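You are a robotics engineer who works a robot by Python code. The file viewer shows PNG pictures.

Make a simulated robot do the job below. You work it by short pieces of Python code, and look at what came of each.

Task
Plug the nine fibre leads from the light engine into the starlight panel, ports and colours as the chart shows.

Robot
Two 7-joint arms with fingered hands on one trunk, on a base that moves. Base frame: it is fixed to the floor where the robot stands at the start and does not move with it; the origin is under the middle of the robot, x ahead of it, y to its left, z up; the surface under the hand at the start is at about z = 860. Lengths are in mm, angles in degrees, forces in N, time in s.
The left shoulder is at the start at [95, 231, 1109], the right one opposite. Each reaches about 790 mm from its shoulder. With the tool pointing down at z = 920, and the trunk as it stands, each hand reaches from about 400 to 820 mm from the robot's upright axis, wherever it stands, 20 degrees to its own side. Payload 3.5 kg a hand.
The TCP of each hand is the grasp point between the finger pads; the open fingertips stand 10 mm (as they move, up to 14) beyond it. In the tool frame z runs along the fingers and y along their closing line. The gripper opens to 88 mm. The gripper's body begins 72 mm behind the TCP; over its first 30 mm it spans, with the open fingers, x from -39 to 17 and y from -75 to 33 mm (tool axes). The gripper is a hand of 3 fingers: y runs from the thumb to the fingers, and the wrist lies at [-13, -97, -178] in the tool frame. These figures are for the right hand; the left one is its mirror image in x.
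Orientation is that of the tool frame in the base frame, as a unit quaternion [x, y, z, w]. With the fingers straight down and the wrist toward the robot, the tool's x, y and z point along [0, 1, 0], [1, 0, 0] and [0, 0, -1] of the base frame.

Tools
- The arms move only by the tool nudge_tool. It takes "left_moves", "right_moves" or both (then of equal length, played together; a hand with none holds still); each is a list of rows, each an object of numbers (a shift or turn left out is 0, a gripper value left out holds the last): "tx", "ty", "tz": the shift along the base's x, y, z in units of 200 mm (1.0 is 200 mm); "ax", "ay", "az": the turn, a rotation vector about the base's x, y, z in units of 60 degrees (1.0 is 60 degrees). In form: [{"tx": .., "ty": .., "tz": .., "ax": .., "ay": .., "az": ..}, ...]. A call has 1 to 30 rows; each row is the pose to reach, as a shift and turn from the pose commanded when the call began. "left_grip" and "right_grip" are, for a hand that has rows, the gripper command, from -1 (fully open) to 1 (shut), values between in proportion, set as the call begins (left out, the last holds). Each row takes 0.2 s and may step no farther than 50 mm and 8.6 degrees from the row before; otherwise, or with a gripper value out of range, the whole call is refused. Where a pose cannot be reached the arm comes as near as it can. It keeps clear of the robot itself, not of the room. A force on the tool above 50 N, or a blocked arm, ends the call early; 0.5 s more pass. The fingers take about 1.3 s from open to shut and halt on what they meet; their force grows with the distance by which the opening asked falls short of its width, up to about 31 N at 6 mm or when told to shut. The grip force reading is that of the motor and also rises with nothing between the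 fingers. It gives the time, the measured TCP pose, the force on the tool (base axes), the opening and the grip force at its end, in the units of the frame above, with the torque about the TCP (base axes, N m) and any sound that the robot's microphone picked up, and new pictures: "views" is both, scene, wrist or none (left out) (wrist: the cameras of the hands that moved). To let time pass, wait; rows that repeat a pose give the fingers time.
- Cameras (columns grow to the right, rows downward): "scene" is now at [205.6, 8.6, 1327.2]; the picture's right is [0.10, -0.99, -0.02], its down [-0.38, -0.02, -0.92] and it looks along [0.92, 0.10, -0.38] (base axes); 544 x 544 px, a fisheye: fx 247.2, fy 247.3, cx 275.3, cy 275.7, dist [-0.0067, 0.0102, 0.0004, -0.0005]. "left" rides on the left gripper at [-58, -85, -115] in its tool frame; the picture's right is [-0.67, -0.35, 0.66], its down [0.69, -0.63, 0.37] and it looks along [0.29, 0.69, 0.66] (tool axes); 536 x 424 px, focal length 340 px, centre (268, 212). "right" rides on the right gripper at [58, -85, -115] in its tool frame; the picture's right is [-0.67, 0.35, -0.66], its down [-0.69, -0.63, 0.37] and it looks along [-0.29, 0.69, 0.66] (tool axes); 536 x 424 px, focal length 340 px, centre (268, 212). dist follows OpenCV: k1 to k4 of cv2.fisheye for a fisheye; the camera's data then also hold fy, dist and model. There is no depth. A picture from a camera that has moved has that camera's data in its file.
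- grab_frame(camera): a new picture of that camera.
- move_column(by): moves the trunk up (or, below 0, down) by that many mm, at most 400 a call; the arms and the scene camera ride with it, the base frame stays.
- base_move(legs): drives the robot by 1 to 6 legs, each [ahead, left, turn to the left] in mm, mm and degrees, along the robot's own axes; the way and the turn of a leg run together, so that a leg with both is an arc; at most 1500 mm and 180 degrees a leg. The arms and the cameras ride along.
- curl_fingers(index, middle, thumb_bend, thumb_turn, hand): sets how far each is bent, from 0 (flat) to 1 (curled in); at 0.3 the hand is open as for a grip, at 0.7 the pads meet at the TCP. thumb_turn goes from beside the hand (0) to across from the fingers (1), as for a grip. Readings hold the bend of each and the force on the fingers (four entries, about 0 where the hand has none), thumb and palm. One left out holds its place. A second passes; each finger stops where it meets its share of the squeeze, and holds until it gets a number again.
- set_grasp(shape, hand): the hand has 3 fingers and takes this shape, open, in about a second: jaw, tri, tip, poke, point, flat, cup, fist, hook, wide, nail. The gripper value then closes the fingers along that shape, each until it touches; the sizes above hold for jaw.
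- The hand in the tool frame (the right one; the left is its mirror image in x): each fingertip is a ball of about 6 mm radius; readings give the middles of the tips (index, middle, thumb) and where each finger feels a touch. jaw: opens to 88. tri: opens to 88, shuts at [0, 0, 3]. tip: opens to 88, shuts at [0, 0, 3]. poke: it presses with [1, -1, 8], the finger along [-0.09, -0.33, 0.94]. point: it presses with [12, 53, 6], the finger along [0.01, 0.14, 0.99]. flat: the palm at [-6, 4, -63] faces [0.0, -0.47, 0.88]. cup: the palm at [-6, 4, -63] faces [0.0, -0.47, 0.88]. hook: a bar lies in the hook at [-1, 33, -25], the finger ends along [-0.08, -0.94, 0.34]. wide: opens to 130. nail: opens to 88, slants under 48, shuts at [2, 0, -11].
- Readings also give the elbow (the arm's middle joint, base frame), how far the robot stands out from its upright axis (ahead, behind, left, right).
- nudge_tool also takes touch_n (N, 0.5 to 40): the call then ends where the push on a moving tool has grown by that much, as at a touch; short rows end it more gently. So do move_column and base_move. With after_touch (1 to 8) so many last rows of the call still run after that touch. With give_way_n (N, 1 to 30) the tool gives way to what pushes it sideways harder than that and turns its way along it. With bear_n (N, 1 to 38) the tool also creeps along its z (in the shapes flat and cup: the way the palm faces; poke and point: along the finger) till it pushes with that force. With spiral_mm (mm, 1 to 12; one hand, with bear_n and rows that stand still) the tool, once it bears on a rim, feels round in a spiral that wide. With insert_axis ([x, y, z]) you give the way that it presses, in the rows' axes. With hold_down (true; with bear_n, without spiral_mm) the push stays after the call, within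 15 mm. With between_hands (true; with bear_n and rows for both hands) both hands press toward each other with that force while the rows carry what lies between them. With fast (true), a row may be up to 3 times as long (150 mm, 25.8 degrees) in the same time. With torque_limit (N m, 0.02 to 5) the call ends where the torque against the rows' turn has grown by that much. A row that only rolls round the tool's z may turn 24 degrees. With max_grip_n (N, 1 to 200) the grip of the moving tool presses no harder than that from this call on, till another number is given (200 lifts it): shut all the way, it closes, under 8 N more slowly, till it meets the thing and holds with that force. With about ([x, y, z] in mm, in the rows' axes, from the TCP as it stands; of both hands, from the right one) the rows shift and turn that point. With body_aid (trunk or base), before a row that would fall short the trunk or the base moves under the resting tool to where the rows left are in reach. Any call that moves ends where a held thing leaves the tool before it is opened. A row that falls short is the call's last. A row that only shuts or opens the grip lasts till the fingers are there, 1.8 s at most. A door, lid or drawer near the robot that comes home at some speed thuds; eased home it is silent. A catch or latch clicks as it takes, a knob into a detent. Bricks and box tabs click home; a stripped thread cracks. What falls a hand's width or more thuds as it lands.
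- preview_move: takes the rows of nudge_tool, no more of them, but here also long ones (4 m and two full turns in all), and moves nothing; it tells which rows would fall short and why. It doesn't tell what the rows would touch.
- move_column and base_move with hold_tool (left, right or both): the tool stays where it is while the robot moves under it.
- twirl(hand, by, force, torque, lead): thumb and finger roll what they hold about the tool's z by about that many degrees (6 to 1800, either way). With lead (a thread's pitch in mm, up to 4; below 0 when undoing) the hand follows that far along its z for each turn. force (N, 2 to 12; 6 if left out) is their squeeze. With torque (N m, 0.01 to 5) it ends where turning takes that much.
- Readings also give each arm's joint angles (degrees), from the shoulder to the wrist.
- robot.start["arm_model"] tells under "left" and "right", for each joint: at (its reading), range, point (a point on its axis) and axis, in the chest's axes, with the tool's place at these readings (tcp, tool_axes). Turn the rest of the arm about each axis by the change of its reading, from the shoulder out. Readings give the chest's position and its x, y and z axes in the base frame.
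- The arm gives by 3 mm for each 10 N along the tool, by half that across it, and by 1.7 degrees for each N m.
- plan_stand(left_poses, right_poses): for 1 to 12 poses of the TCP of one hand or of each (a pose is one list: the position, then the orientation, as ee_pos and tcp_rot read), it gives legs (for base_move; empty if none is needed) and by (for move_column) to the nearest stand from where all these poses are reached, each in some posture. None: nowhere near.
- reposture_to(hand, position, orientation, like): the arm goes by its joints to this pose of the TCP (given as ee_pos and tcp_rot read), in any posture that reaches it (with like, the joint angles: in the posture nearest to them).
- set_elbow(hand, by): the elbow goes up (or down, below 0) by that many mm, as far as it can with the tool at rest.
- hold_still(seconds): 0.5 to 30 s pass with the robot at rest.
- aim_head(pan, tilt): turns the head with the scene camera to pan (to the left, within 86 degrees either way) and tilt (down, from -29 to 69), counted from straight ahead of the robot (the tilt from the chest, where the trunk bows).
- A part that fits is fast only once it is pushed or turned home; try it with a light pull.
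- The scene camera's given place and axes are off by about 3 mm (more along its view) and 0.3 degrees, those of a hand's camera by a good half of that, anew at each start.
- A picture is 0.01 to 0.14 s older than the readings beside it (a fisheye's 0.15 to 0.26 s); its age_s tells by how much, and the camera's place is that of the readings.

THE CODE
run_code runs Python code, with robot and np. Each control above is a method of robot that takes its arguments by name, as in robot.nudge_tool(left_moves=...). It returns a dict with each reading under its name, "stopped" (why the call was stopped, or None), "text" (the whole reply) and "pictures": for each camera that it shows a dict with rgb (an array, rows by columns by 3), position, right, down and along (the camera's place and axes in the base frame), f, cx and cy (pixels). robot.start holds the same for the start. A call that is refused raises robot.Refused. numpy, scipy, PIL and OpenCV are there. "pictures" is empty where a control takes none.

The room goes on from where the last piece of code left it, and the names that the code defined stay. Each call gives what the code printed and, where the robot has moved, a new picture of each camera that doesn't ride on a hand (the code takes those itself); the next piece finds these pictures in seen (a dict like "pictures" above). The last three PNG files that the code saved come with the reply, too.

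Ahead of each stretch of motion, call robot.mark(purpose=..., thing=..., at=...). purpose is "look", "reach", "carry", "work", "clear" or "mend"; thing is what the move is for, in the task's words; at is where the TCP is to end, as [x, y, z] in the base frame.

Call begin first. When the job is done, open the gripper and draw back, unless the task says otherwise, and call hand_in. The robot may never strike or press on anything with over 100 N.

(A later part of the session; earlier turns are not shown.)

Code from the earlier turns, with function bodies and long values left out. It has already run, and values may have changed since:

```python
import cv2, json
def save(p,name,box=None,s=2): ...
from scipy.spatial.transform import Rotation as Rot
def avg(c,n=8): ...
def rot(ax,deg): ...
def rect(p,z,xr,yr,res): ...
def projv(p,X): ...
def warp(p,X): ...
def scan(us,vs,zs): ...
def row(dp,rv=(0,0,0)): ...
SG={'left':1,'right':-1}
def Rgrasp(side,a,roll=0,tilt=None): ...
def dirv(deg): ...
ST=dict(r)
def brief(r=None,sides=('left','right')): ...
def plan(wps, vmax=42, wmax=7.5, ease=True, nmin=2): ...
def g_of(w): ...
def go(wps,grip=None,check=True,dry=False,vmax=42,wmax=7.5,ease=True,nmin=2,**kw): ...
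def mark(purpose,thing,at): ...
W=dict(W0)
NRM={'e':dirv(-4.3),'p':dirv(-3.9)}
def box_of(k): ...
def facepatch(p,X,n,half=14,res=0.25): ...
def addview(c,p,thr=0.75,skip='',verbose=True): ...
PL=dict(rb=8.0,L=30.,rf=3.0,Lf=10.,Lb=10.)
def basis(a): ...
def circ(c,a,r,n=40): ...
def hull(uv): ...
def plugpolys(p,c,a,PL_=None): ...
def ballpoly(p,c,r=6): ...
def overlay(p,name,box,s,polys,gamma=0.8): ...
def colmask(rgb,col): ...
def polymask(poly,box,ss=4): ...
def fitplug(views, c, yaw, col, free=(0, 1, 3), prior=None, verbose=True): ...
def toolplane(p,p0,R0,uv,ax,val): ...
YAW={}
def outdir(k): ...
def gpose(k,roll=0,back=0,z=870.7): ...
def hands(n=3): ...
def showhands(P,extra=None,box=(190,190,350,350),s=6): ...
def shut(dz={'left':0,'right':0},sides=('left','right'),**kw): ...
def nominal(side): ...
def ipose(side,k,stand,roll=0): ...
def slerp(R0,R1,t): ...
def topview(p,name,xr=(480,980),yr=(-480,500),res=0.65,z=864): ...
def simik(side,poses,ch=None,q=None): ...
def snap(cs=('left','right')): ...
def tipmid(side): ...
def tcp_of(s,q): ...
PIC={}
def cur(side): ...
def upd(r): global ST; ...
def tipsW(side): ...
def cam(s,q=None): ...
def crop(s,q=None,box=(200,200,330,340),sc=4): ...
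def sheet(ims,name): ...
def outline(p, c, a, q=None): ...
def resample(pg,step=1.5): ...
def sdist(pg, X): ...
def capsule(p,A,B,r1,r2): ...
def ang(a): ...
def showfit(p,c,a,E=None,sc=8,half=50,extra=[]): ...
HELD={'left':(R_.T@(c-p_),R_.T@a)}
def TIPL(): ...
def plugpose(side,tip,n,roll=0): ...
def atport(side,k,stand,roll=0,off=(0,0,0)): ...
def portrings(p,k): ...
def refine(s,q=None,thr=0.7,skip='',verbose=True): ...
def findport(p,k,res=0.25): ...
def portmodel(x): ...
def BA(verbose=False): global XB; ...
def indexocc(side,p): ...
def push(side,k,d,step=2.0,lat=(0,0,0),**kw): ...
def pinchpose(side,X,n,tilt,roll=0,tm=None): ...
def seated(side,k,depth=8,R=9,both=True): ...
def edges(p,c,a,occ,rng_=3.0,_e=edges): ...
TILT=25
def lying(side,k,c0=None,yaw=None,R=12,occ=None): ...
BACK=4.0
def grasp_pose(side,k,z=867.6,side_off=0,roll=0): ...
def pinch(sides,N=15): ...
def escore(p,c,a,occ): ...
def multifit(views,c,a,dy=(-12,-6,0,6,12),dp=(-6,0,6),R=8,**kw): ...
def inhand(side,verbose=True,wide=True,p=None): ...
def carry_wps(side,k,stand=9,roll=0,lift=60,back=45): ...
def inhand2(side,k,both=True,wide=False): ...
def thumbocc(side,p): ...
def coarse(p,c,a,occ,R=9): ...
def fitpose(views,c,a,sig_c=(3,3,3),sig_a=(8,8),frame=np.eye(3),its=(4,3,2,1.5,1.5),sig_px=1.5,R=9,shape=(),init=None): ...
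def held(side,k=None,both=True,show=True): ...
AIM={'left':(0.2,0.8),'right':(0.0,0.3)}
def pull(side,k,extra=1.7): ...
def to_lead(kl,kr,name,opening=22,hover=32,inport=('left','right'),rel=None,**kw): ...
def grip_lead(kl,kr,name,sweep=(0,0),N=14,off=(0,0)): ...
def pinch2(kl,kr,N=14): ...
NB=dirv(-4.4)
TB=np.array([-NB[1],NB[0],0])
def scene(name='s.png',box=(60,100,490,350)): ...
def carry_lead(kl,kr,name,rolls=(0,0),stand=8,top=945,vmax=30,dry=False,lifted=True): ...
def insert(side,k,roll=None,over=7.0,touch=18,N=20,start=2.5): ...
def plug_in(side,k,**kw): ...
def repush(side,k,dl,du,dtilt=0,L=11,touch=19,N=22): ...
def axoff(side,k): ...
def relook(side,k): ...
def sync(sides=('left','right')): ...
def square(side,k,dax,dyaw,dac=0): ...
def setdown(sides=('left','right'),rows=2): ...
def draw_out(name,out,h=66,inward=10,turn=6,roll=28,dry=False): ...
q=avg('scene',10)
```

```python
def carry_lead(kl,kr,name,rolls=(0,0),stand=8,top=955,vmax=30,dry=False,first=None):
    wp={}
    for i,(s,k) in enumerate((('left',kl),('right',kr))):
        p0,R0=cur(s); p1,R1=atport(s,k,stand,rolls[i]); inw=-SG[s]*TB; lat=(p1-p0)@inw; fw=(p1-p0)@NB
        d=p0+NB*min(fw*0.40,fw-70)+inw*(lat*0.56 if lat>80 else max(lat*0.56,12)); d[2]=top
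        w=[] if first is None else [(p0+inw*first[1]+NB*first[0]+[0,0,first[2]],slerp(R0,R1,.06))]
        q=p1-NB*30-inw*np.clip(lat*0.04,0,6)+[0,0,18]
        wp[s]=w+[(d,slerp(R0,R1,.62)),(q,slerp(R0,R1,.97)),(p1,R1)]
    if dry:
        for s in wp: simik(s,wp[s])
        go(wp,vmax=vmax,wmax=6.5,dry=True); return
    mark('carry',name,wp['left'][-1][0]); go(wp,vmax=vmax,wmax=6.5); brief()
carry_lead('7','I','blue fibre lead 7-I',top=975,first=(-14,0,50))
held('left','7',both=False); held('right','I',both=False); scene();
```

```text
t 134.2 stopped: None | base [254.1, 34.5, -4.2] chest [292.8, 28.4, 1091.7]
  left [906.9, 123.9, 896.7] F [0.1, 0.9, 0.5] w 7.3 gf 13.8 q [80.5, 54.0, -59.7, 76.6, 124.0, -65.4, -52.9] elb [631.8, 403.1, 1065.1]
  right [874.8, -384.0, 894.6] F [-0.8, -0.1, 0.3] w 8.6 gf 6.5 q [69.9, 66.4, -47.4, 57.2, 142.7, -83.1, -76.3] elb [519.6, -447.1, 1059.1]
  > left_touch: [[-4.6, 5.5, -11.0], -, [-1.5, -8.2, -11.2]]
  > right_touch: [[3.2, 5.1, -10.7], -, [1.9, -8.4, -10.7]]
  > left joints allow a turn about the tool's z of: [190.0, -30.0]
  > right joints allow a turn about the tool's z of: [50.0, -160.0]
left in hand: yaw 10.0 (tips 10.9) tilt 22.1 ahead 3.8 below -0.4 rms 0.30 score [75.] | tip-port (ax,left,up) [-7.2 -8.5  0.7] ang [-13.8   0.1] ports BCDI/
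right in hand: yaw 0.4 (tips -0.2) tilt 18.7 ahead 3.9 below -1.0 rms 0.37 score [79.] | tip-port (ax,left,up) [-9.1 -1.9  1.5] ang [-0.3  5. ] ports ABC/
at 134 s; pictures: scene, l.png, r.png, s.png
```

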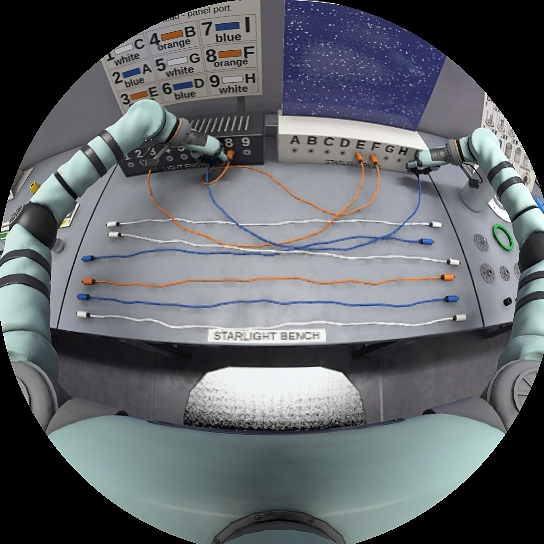

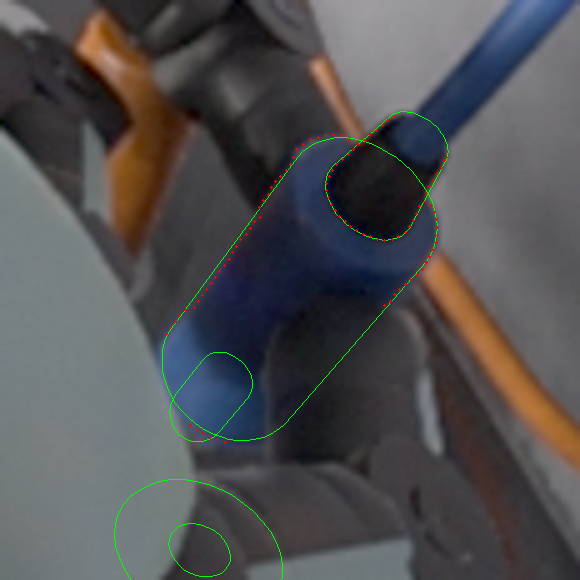

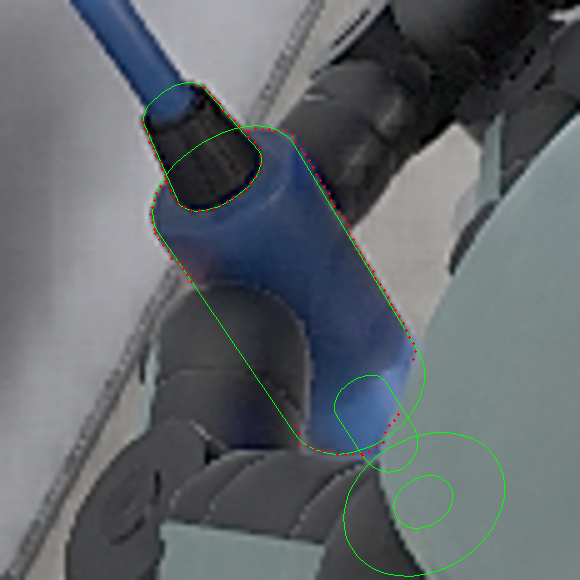

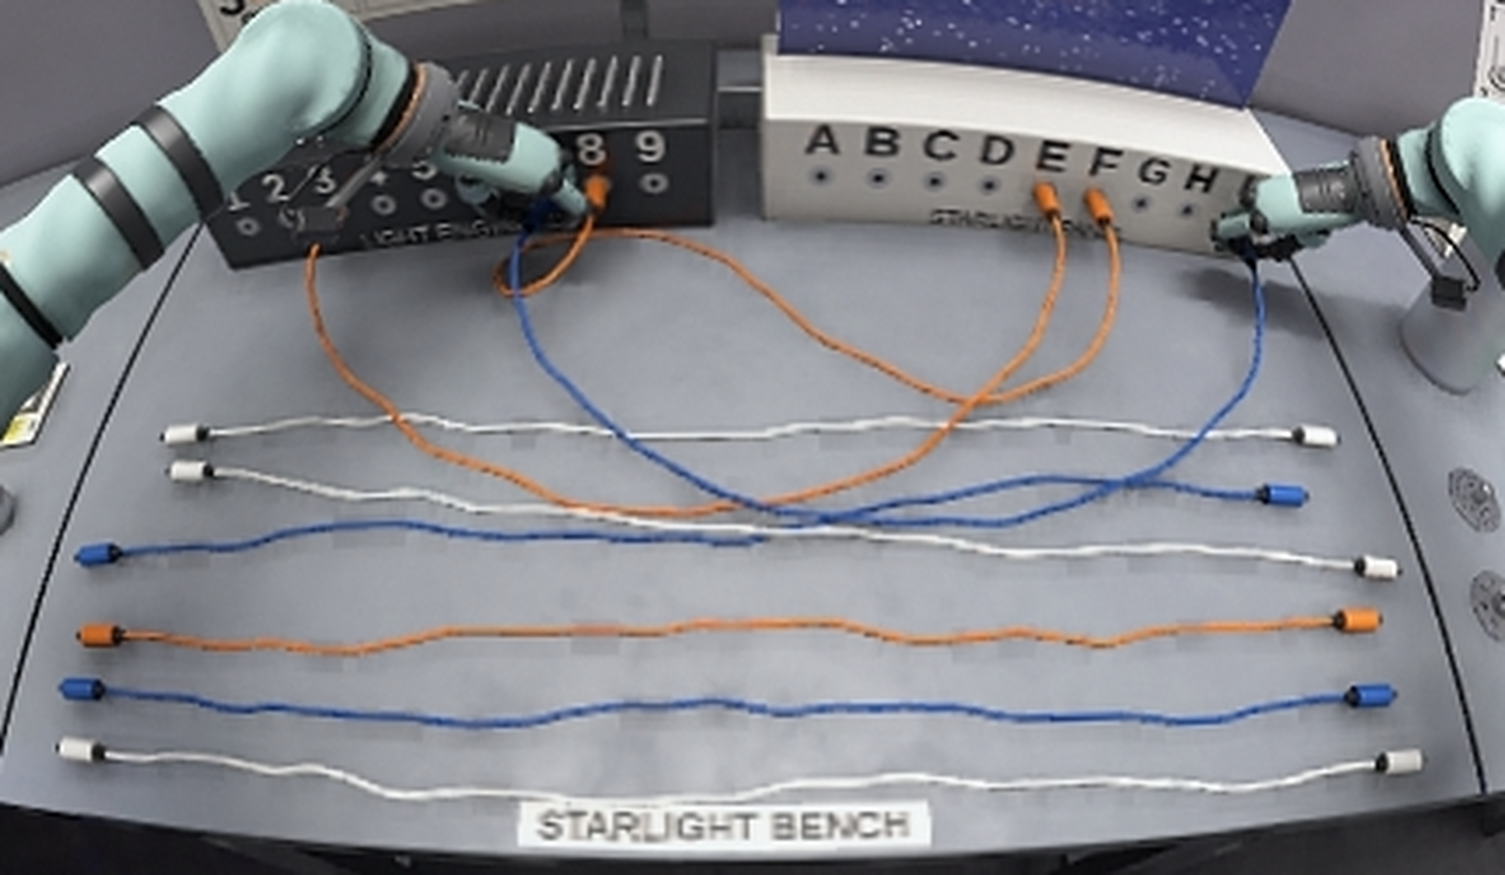

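```python
def thumbocc(side,p):
    p0,R0=tcp_of(side,PIC[side]); t=np.array(ST[side+'_fingertips'][2]); ip=t+[0,-18,-7]; Wd=lambda v:p0+R0@v
    m=lambda P:(np.array(P,float) if side=='left' else np.array([[535-x,y] for x,y in P],float))
    a=cv2.GaussianBlur(p['rgb'].astype(np.float32),(0,0),0.7)
    if side=='right': a=a[:,::-1]
    r_,g_,b_=a[...,0],a[...,1],a[...,2]; teal=((g_-r_)/(g_+10)>0.055)&((b_-g_)/(g_+10)<0.09)&(g_>45)
    teal[:205]=0; teal[:,:150]=0; teal[385:]=0; teal[:,320:]=0
    nl,lab,st,_=cv2.connectedComponentsWithStats(cv2.morphologyEx(teal.astype(np.uint8),cv2.MORPH_OPEN,np.ones((3,3))))
    th=hull(m([(150,200),(200,222),(228,258),(244,285),(251,312),(150,400)])); v=302+max(0,-t[1]-12)*1.6
    i=lab[290,200]
    if i:
        ys,xs=np.nonzero(cv2.dilate((lab==i).astype(np.uint8),np.ones((3,3))))
        if xs.max()<262: th=hull(m(np.c_[xs,ys]))
    js=[j for j in range(1,nl) if j!=i and st[j,4]>250 and st[j,0]>245 and st[j,1]>305]
    if js: j=max(js,key=lambda j:st[j,4]); col=lab[:,st[j,0]+4]==j; v=np.nonzero(col)[0].min()-17.5 if col.any() else v
    return [capsule(p,Wd(t),Wd(ip),6.5,7),th,hull(m([(230,v+2),(300,v-1),(300,400),(230,400)]))]
def yawed(side,deg):
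    ct,at=HELD[side]; tm=tipmid(side); a2=at.copy(); a2[1]=0; a2=a2/np.linalg.norm(a2)*np.cos(np.radians(deg)); a2[1]=np.sin(np.radians(deg))
    d=(ct-tm)@at; HELD[side]=(ct-at*d+a2*d,a2)
held('right','I',both=False); yawed('left',3)
mark('work','plugs to ports 7 and I',atport('left','7',4)[0])
go({'left':[atport('left','7',4.5)],'right':[atport('right','I',4.5)]},vmax=6,wmax=4,max_grip_n=7); brief()
held('left','7',both=False); held('right','I',both=False)
p=cam('right'); overlay(p,'s.png',(200,200,360,360),5,thumbocc('right',p));
```

```text
right in hand: yaw 0.0 (tips -0.2) tilt 18.1 ahead 3.9 below -1.1 rms 0.32 score [82.] | tip-port (ax,left,up) [-9.1 -2.1  1.9] ang [-0.7  5.7] ports ABC/
t 135.6 stopped: None | base [254.1, 34.5, -4.2] chest [293.1, 28.5, 1091.6]
  left [908.8, 128.8, 895.7] F [0.8, -0.7, -0.5] w 8.2 gf 6.9 q [80.6, 55.8, -61.3, 80.1, 117.9, -59.9, -45.2] elb [627.1, 413.0, 1068.2]
  right [878.8, -382.3, 895.4] F [0.0, 0.2, 0.6] w 8.9 gf 3.4 q [75.2, 62.0, -49.9, 47.8, 145.2, -92.4, -72.8] elb [537.1, -427.2, 1068.6]
  > left_touch: [[-2.9, 4.5, -10.9], -, [-2.1, -9.5, -10.8]]
  > right_touch: [[3.3, 5.7, -12.0], -, [2.3, -7.9, -11.0]]
  > left joints allow a turn about the tool's z of: [200.0, -30.0]
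  > right joints allow a turn about the tool's z of: [60.0, -20.0]
left in hand: yaw -0.3 (tips -0.5) tilt 22.7 ahead 3.2 below -0.9 rms 0.42 score [69.] | tip-port (ax,left,up) [-5.2  3.1  0.2] ang [ 3.2 -0.2] ports 6ABCDI/
right in hand: yaw 0.9 (tips 1.8) tilt 17.3 ahead 3.7 below -0.8 rms 0.29 score [82.] | tip-port (ax,left,up) [-4.4  0.9  0.8] ang [1.1 1.1] ports ABC/
at 136 s; pictures: scene, l.png, r.png, s.png
```

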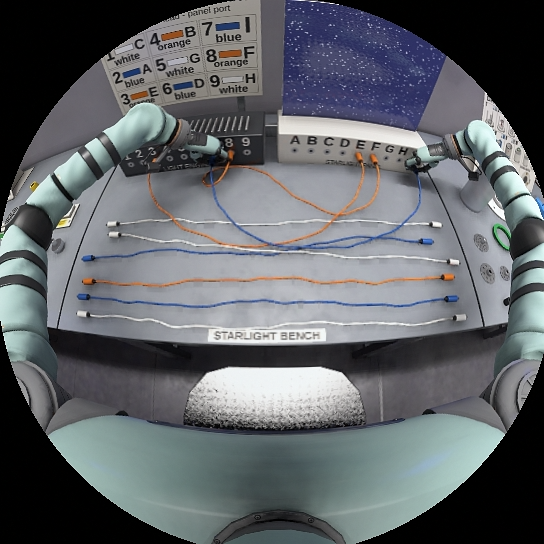

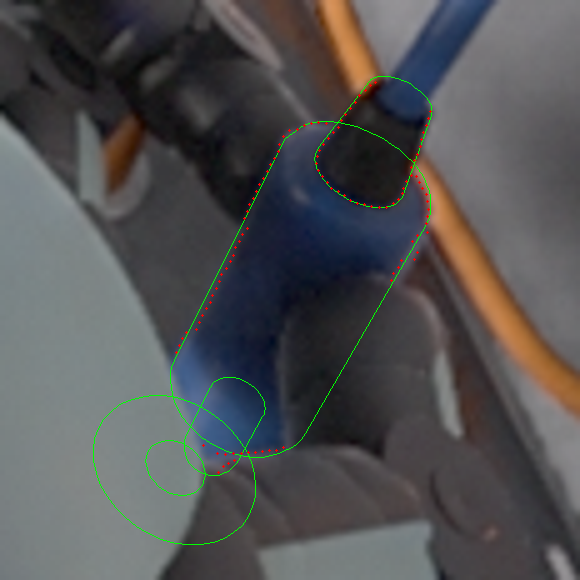

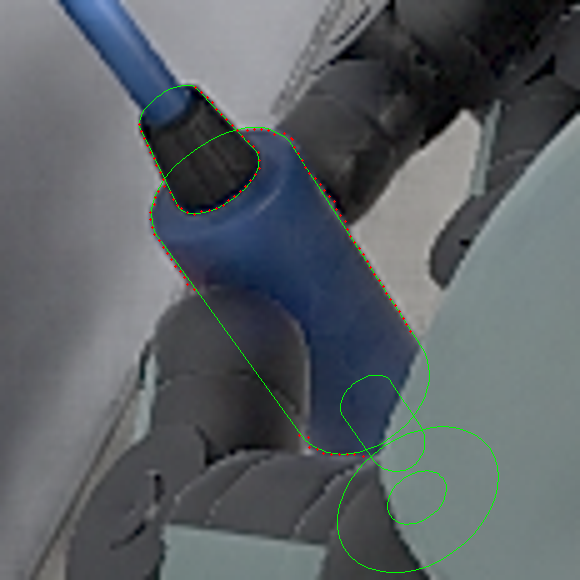

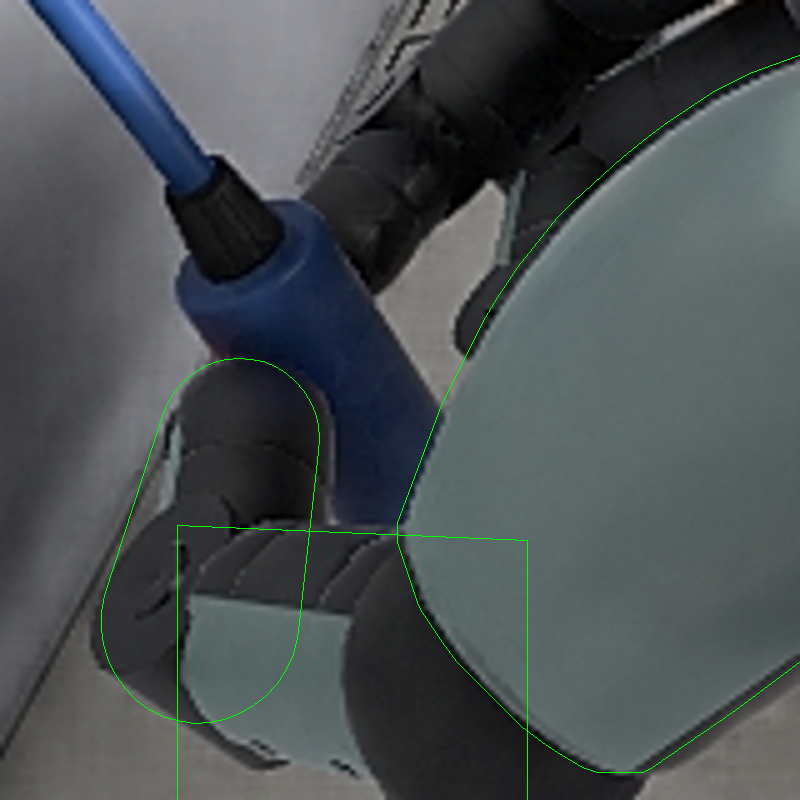

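```python
def start_in(side,k,start=2.5,depth=5.0,touch=6.5,N=20):
    n=NRM[box_of(k)]; t=np.array([-n[1],n[0],0]); p0,R0=cur(side); roll=np.degrees(np.arcsin(R0[2,1]))
    off=AIM[side][0]*t+[0,0,AIM[side][1]]
    p1,R1=atport(side,k,start,roll,off); rv=Rot.from_matrix(R1@R0.T).as_rotvec(); d=p1-p0
    m=max(2,int(np.ceil(max(np.linalg.norm(d)/3.5,np.degrees(np.linalg.norm(rv))/3))))
    rows=[row(d*(i+1)/m-n*(d@n)*((i+1)/m-((i+1)/m)**2)*0.8,rv*(i+1)/m) for i in range(m)]
    L=start+depth; K=int(np.ceil(L/2.0)); rows+=[row(d+n*L*(i+1)/K,rv) for i in range(K)]
    mark('work','plug into port '+k,p1+n*(start+9))
    upd(robot.nudge_tool(**{side+'_moves':rows,side+'_grip':1},touch_n=touch,max_grip_n=N)); brief(sides=[side])
    Lf=PL['Lf']; PL['Lf']=1.0
    try: c,a=held(side,k,both=False)
    finally: PL['Lf']=Lf
    dep=(c+a*TIPL()-W[k])@n; e=ang(a)-ang(n); pin=tipsW(side)[[0,2]].mean(0); lever=(W[k]-pin)@n
    print('   depth %.1f'%dep,'angle error',e,'lever %.1f'%lever,'pinch off axis',axoff(side,k)[1:],'-> corr',np.radians(e)*lever)
    return dep,np.radians(e)*lever
def press(side,k,dep,cor,over=6.0,touch=16,N=20,sink=0.8):
    n=NRM[box_of(k)]; t=np.array([-n[1],n[0],0]); d=t*cor[0]+[0,0,cor[1]]; F=max(0,-np.array(ST[side+'_ft_force'])@n)
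    L=PL['Lf']-dep+over+0.8-0.5*F; K=int(np.ceil(L/1.8))
    rows=([row(d)] if np.linalg.norm(d)>0.6 else [])+[row(d+(n*L-[0,0,sink])*(i+1)/K) for i in range(K)]
    upd(robot.nudge_tool(**{side+'_moves':rows},touch_n=touch,max_grip_n=N)); brief(sides=[side]); return 'snap' in ST['text']
AIM={'left':(0.0,0.3),'right':(0.0,0.0)}
dep,cor=start_in('left','7')
```

```text
t 137.3 stopped: None | base [254.1, 34.5, -4.2] chest [292.3, 28.6, 1091.6]
  left [915.5, 124.2, 896.9] F [-5.1, -0.6, -1.8] w 7.9 gf 19.7 q [80.9, 53.2, -60.0, 75.3, 121.4, -63.2, -50.1] elb [634.8, 396.5, 1064.8]
  > left_touch: [[-1.8, 5.1, -9.0], -, [-3.2, -7.2, -11.2]]
  > right_touch: [[2.7, 4.8, -10.8], -, [2.3, -8.2, -10.9]]
  > left joints allow a turn about the tool's z of: [190.0, -30.0]
left in hand: yaw -5.0 (tips -5.6) tilt 23.7 ahead 4.5 below 0.2 rms 0.41 score [70.] | tip-port (ax,left,up) [-5.5  0.   0.1] ang [ 5.  -1.4] ports 6ABCDI/
   depth 2.3 angle error [ 5.  -1.4] lever 25.0 pinch off axis [-1.9  0.8] -> corr [ 2.2 -0.6]
at 138 s; pictures: scene, l.png
```

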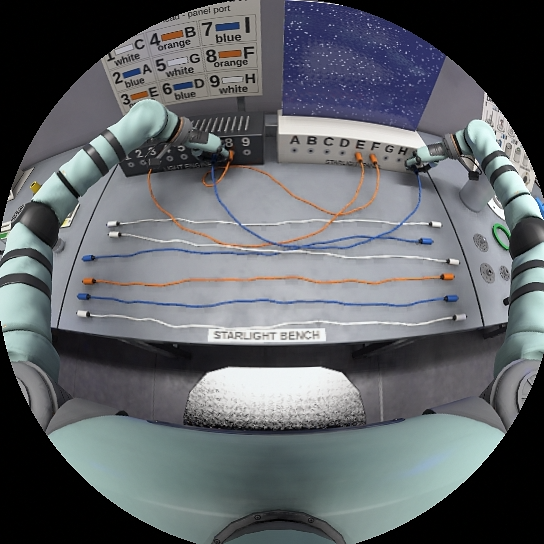

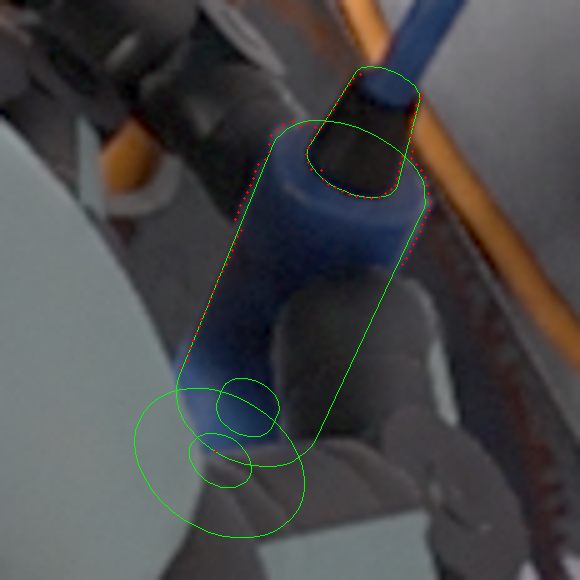

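```python
def finish(side,k,dep,cor,**kw):
    cor=0.6*np.asarray(cor)-0.4*axoff(side,k)[1:]
    ok=press(side,k,dep,cor,**kw)
    if ok: pull(side,k)
    seated(side,k,9 if ok else 6,both=False); print('   pinch off axis',axoff(side,k)); return ok
finish('left','7',dep,cor)
```

```text
t 139.5 stopped: None | base [254.0, 34.5, -4.2] chest [290.2, 28.3, 1093.0]
  left [924.1, 124.7, 895.2] F [-16.6, -2.2, -1.9] w 8.5 gf 20.0 q [81.2, 51.4, -59.5, 71.4, 122.5, -64.6, -52.5] elb [640.2, 392.5, 1061.3]
  > left_touch: [[-1.1, 4.6, -9.1], -, [-4.6, -8.2, -12.4]]
  > right_touch: [[2.9, 4.9, -11.5], -, [2.2, -8.5, -11.0]]
  > left joints allow a turn about the tool's z of: [60.0, -30.0]
  > heard: snap
pull left 7 1.8 N moved -4.3 
7 front face - port (ax,left,up) [ 0.9 -0.2 -0.2] ang [-2.2  0.9] rms 0.34 n 103
   pinch off axis [-20.2   2.9  -1.1]
at 141 s; pictures: scene, l.png
```

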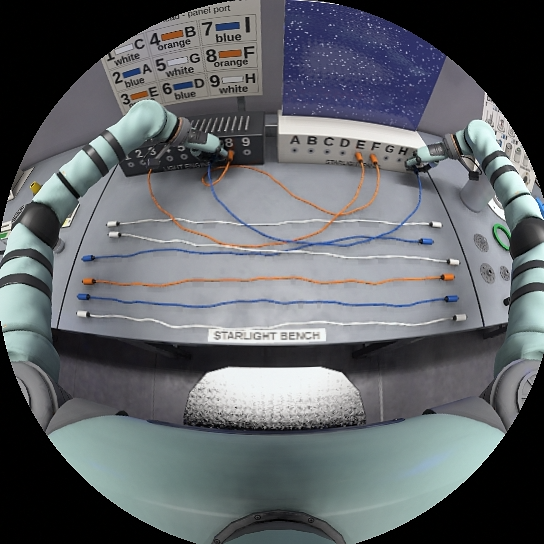

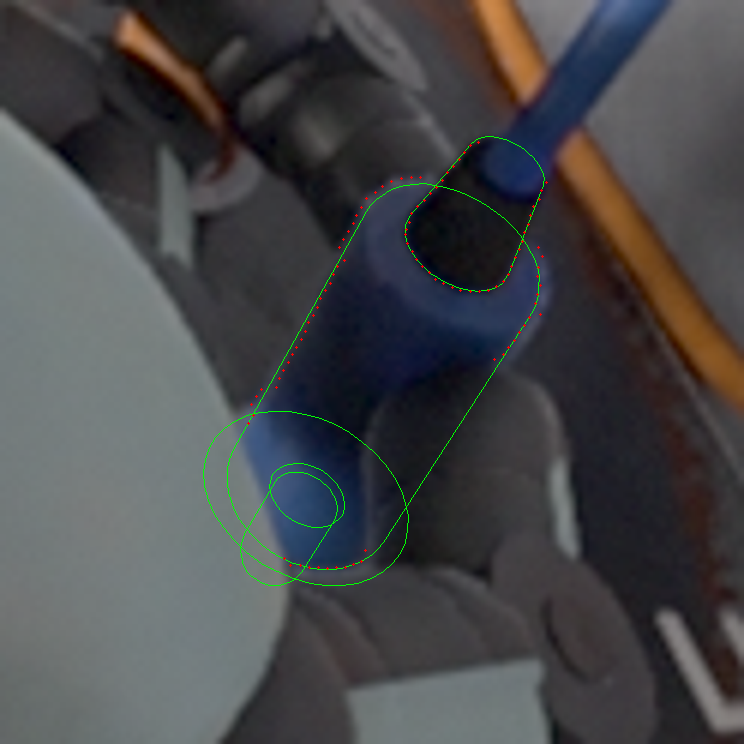

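```python
def pull(side,k,extra=None):
    n=NRM[box_of(k)]; F=-np.array(ST[side+'_ft_force'])@n; d=max(F,0)*0.5+(extra or (2.4 if side=='left' else 1.7)); p0=cur(side)[0]
    upd(robot.nudge_tool(**{side+'_moves':[row(-n*v) for v in (d*.5,d*.85,d,d,d)]}))
    f=np.array(ST[side+'_mean force'])@n; print('pull',side,k,'%.1f N'%f,'moved %.1f'%((cur(side)[0]-p0)@n), ST.get('heard',''))
    return f
held('right','I',both=False,show=False)
dep,cor=start_in('right','I')
```

```text
right in hand: yaw 0.4 (tips 0.2) tilt 15.8 ahead 4.3 below -0.2 rms 0.33 score [83.] | tip-port (ax,left,up) [-3.5  1.1  1.3] ang [0.5 1.9] ports ABC/
t 142.7 stopped: None | base [254.1, 34.5, -4.2] chest [293.9, 27.6, 1092.7]
  right [886.1, -383.8, 893.8] F [-1.3, -0.7, 0.4] w 7.1 gf 20.4 q [77.5, 57.7, -47.6, 39.6, 144.1, -98.2, -71.6] elb [558.4, -410.4, 1065.5]
  > left_touch: [[-3.5, 6.0, -11.0], -, [-2.8, -8.8, -12.0]]
  > right_touch: [[5.1, 5.1, -11.3], -, [3.0, -8.1, -10.0]]
  > right joints allow a turn about the tool's z of: [60.0, -10.0]
right in hand: yaw 2.9 (tips 4.1) tilt 17.7 ahead 4.3 below -0.5 rms 0.33 score [81.] | tip-port (ax,left,up) [-5.1  1.6 -1.5] ang [ 2.6 -1.4] ports BC/
   depth 2.8 angle error [ 2.6 -1.4] lever 24.5 pinch off axis [ 0.5 -1.6] -> corr [ 1.1 -0.6]
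at 143 s; pictures: scene, r.png
```

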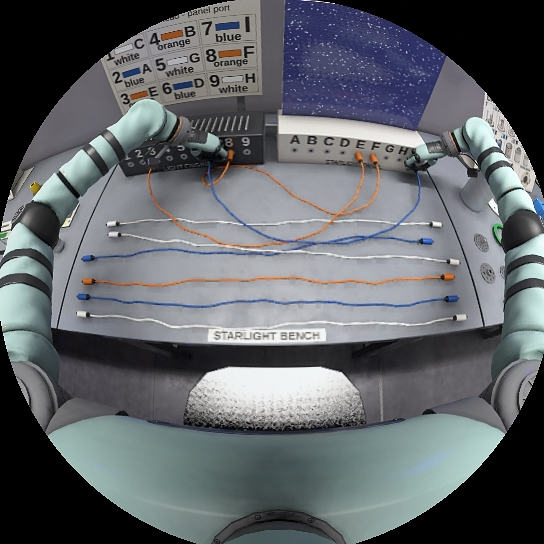

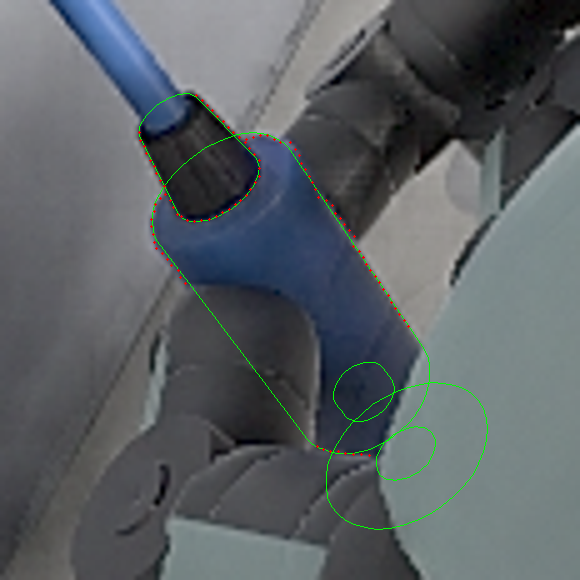

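```python
finish('right','I',dep-1,cor)
```

```text
t 145.1 stopped: stopped in row 8 (right hand): the force on the tool changed by as much as was asked; the commanded pose now lies on the row's line, as far along as the tool got | base [254.1, 34.5, -4.2] chest [291.3, 28.2, 1090.7]
  right [895.2, -385.1, 893.3] F [-8.6, -0.2, 1.1] w 7.4 gf 19.7 q [80.8, 53.6, -47.7, 30.6, 143.6, -101.1, -74.3] elb [573.2, -387.8, 1070.7]
  > left_touch: [[-1.9, 4.8, -9.6], -, [-2.2, -8.0, -11.8]]
  > right_touch: [[1.9, 5.0, -9.4], [-9.5, 22.1, -22.8], [5.3, -7.4, -12.2]]
  > right joints allow a turn about the tool's z of: [60.0, 0.0]
  > heard: snap
  > stopped in row 8 (right hand): the force on the tool changed by as much as was asked; the commanded pose now lies on the row's line, as far along as the tool got
pull right I 6.0 N moved -2.6 
I front face - port (ax,left,up) [-0.2 -0.2 -0. ] ang [-0.3  0. ] rms 0.27 n 96
   pinch off axis [-17.    0.7  -1.9]
at 146 s; pictures: scene, r.png
```

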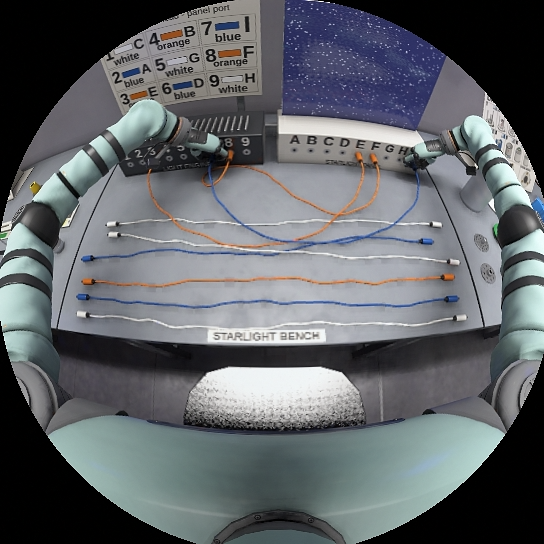

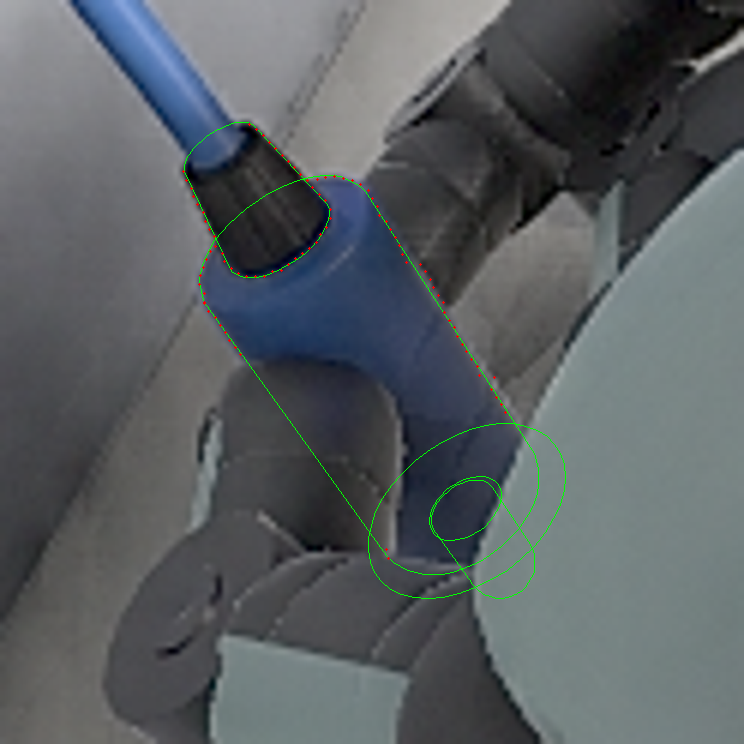

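```python
import types
names=[k for k,v in globals().items() if isinstance(v,types.FunctionType)]
print(names)
q=scene()
```

```text
['save', 'least_squares', 'ray', 'proj', 'onz', 'onx', 'tri', 'zoom', 'avg', 'zp', 'corr', 'model', 'res', 'Rdown', 'rot', 'pose', 'fk', 'chest', 'ik', 'interp', 'ikn', 'rect', 'projv', 'warp', 'hp', 'scan', 'row', 'Rgrasp', 'dirv', 'upd', 'cur', 'brief', 'plan', 'g_of', 'go', 'mark', 'box_of', 'facepatch', 'findport', 'addview', 'portmodel', 'BA', 'basis', 'circ', 'hull', 'plugpolys', 'ballpoly', 'overlay', 'colmask', 'tipsW', 'polymask', 'ang', 'fitplug', 'toolplane', 'outdir', 'gpose', 'hands', 'showhands', 'nominal', 'shut', 'ipose', 'slerp', 'carry_wps', 'topview', 'simik', 'snap', 'tipmid', 'tcp_of', 'sync', 'cam', 'crop', 'sheet', 'map_coordinates', 'outline', 'resample', 'sdist', 'capsule', 'thumbocc', 'edges', 'fitpose', 'showfit', 'coarse', 'TIPL', 'plugpose', 'atport', 'inhand', 'portrings', 'refine', 'indexocc', 'inhand2', 'push', 'pinchpose', 'seated', 'lying', 'grasp_pose', 'pinch', 'escore', 'multifit', 'held', 'insert', 'pull', 'to_lead', 'grip_lead', 'pinch2', 'carry_lead', 'draw_out', 'scene', 'plug_in', 'repush', 'axoff', 'relook', 'square', 'setdown', 'yawed', 'start_in', 'press', 'finish']
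at 146 s; pictures: s.png
```

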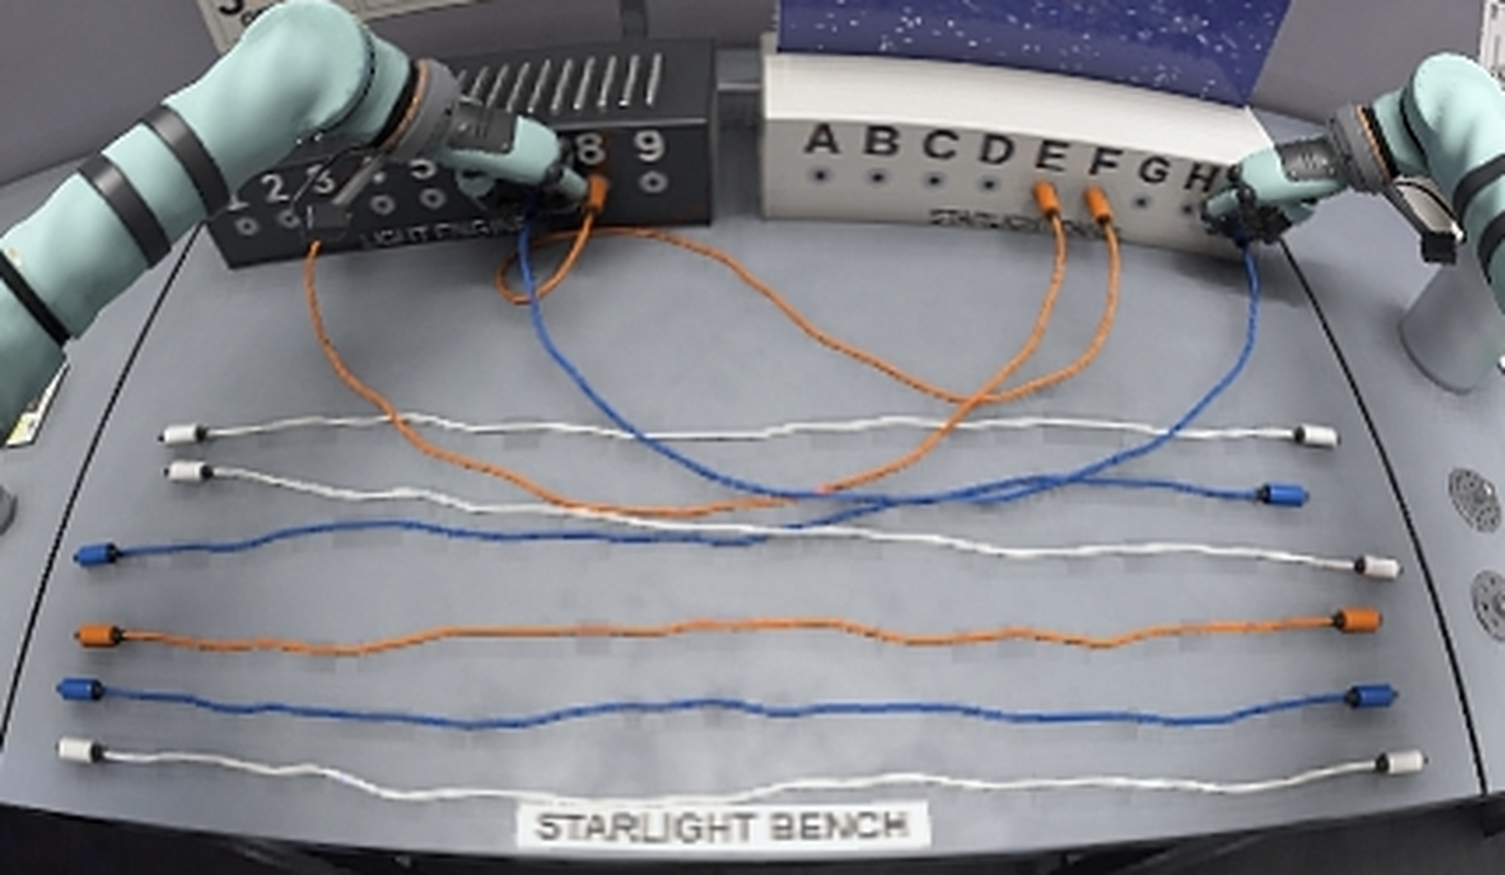

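```python
def grasp_pose(side,k,z=866.8,side_off=0,roll=0):
    a=dirv(YAW[k]); X=W[k]-BACK*a; X[2]=z; R=Rgrasp(side,a,roll,TILT); X=X+side_off*R[:,1]*[1,1,0]
    return X-R@np.array([-SG[side]*2.0,-0.7,-10.7]),R
to_lead('l3','r3','white fibre lead (5-G)',opening=20)
```

```text
t 150.6 stopped: None | base [254.1, 34.5, -4.2] chest [290.4, 28.6, 1093.1]
  left [781.4, 390.3, 892.9] F [-0.6, -0.2, -0.1] w 20.2 gf 0.0 q [74.0, 94.7, -72.7, 125.1, 68.2, -82.2, 79.7] elb [485.9, 532.4, 1146.1]
  right [717.8, -399.1, 890.4] F [-0.2, 0.2, 1.2] w 19.7 gf 0.0 q [63.9, 94.7, -61.6, 125.7, 68.2, -82.2, 76.5] elb [402.8, -501.5, 1136.2]
  > left joints allow a turn about the tool's z of: [150.0, -60.0]
  > right joints allow a turn about the tool's z of: [60.0, -290.0]
l3 [780.6 384.8 866.6] [85.9  0.2] rms 0.54 n 144
r3 [ 719.8 -398.6  866.6] [-95.2   0.3] rms 0.65 n 146
at 151 s; pictures: scene, l.png
```

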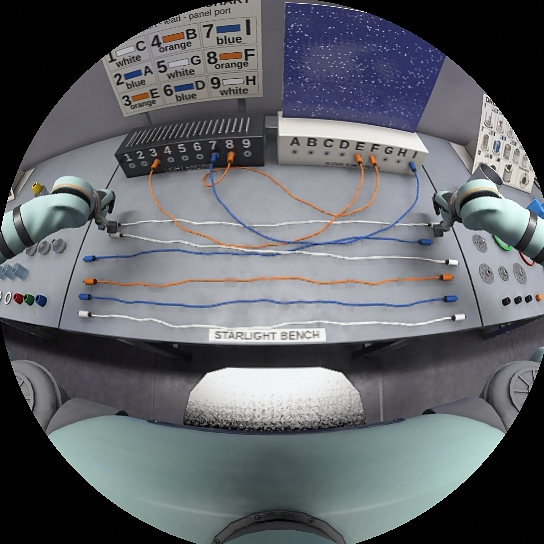

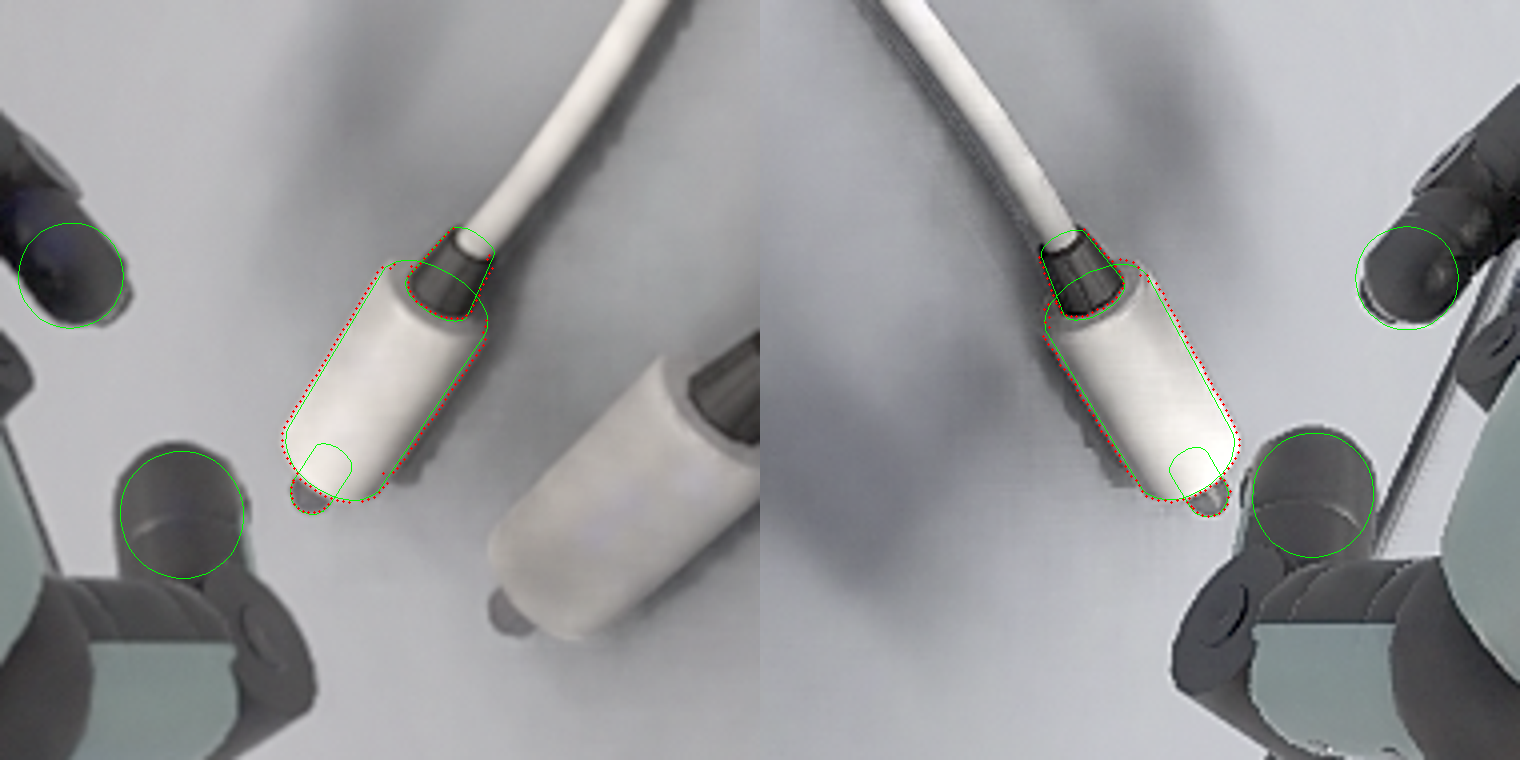

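```python
im=lying('left','l4',R=14)
print(W['l3']-W['l4'])
grip_lead('l3','r3','white fibre lead (5-G)',sweep=(14,0))
sheet([relook('left','l3'),relook('right','r3')],'l.png')
```

```text
l4 [747.3 368.7 866.6] [80.8  0.2] rms 0.50 n 164
[33.4 16.2 -0. ]
t 152.1 stopped: None | base [254.1, 34.5, -4.2] chest [289.9, 30.1, 1094.2]
  left [799.5, 384.9, 856.2] F [0.4, 0.6, 4.3] w 20.8 gf 0.1 q [70.6, 89.2, -73.8, 120.0, 62.0, -79.8, 80.6] elb [509.9, 527.8, 1125.6]
  right [720.2, -400.8, 857.4] F [-0.1, -0.4, 1.3] w 19.7 gf 0.0 q [60.7, 91.1, -63.2, 123.6, 62.6, -82.7, 81.2] elb [412.9, -499.8, 1118.2]
  > left_touch: [[-6.0, 13.2, -4.6], -, [-6.4, -12.7, -4.9]]
  > right_touch: [[4.9, 13.3, -3.7], -, -]
  > left joints allow a turn about the tool's z of: [290.0, -60.0]
  > right joints allow a turn about the tool's z of: [50.0, -290.0]
left [815.3 378.3 866.5 782.2 381.2 867.6]
right [ 737.4 -397.1  866.4  705.4 -393.2  868.5]
l3 [795.8 381.9 866.6] [81.2  0.1] ahead 1.9 across -3.1 dyaw -4.6 score 0.60
r3 [ 721.3 -397.1  866.6] [-95.7   0.2] ahead 1.9 across 0.1 dyaw -0.3 score 0.61
at 152 s; pictures: scene, l.png
```

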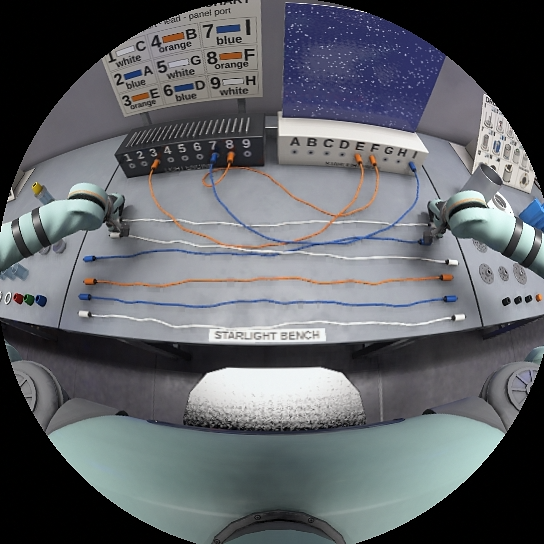

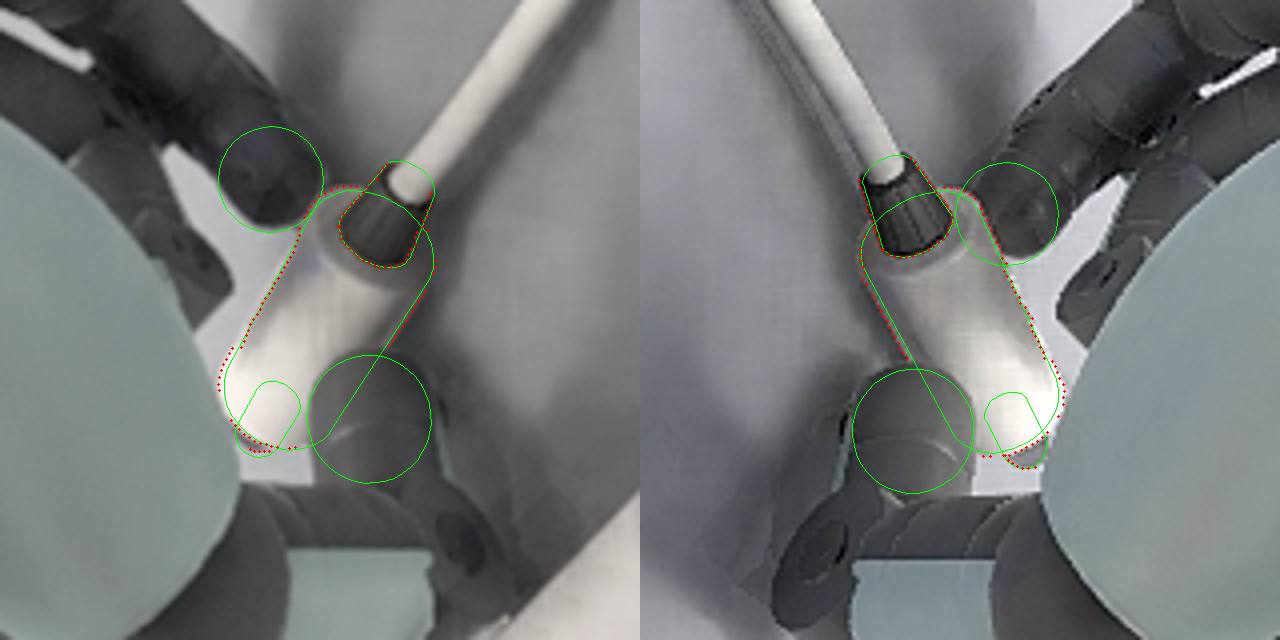

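```python
pl_,Rl_=square('left','l3',-2.0,-4.0,-1.5); pr_,Rr_=square('right','r3',-2.0,0,0)
go({'left':[(pl_+[0,0,0.5],Rl_)],'right':[(pr_+[0,0,-0.3],Rr_)]},vmax=5,wmax=5,check=False); brief()
for s in SG: print(s,tipsW(s)[[0,2]].ravel())
pinch2('l3','r3',N=14)
```

```text
t 153.0 stopped: None | base [254.1, 34.5, -4.2] chest [289.9, 30.0, 1094.2]
  left [798.0, 384.1, 858.3] F [2.4, -0.3, 3.8] w 19.5 gf 0.0 q [69.9, 90.5, -73.5, 120.9, 60.0, -75.8, 76.9] elb [504.7, 531.4, 1128.5]
  right [720.0, -399.3, 858.7] F [0.3, -0.4, 1.4] w 20.3 gf 0.1 q [60.7, 90.8, -63.2, 123.8, 62.6, -83.1, 81.5] elb [411.6, -501.1, 1115.1]
  > left_touch: [[-4.7, 13.6, -4.0], -, [-6.0, -12.1, -5.0]]
  > right_touch: [[5.2, 12.2, -4.4], -, -]
  > left joints allow a turn about the tool's z of: [280.0, -60.0]
  > right joints allow a turn about the tool's z of: [50.0, -290.0]
left [813.4 375.8 866.3 781.1 381.3 867.5]
right [ 736.3 -395.7  868.9  704.1 -392.5  868.8]
t 154.8 stopped: None | base [254.1, 34.5, -4.2] chest [290.0, 30.4, 1094.2]
  left [797.6, 384.3, 858.2] F [0.2, 0.1, 2.1] w 9.3 gf 6.0 q [69.8, 90.7, -73.5, 121.0, 60.0, -75.3, 76.2] elb [501.5, 531.3, 1126.2]
  right [720.2, -398.9, 858.6] F [0.6, -0.5, 3.6] w 10.0 gf 8.9 q [60.7, 90.8, -63.2, 123.8, 62.5, -83.2, 81.6] elb [411.6, -501.1, 1115.1]
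  > left_mean force: [0.01, 0.04, 0.55]
  > left_touch: [[-4.3, 6.0, -8.6], -, [-2.1, -8.4, -11.5]]
  > right_mean force: [0.4, -0.53, 1.32]
  > right_touch: [[4.0, 5.9, -7.6], -, [2.0, -7.5, -12.0]]
  > left joints allow a turn about the tool's z of: [280.0, -60.0]
  > right joints allow a turn about the tool's z of: [50.0, -290.0]
left [805.8 376.5 867.3 784.1 380.7 868.8] [[-2.9, 9.0, -10.7], [7.3, -2.9, -47.3], [-1.3, -13.0, -11.7]]
left in hand: yaw 2.5 (tips 2.7) tilt 25.2 ahead 2.4 below -0.3 rms 0.42 score [64.]
right [ 729.6 -394.   867.9  708.3 -392.1  868.6] [[2.0, 9.2, -11.3], [-7.9, -3.9, -46.9], [1.6, -12.2, -12.0]]
right in hand: yaw -0.1 (tips 0.2) tilt 23.7 ahead 2.5 below -0.5 rms 0.40 score [73.]
at 155 s; pictures: scene, l.png, r.png
```

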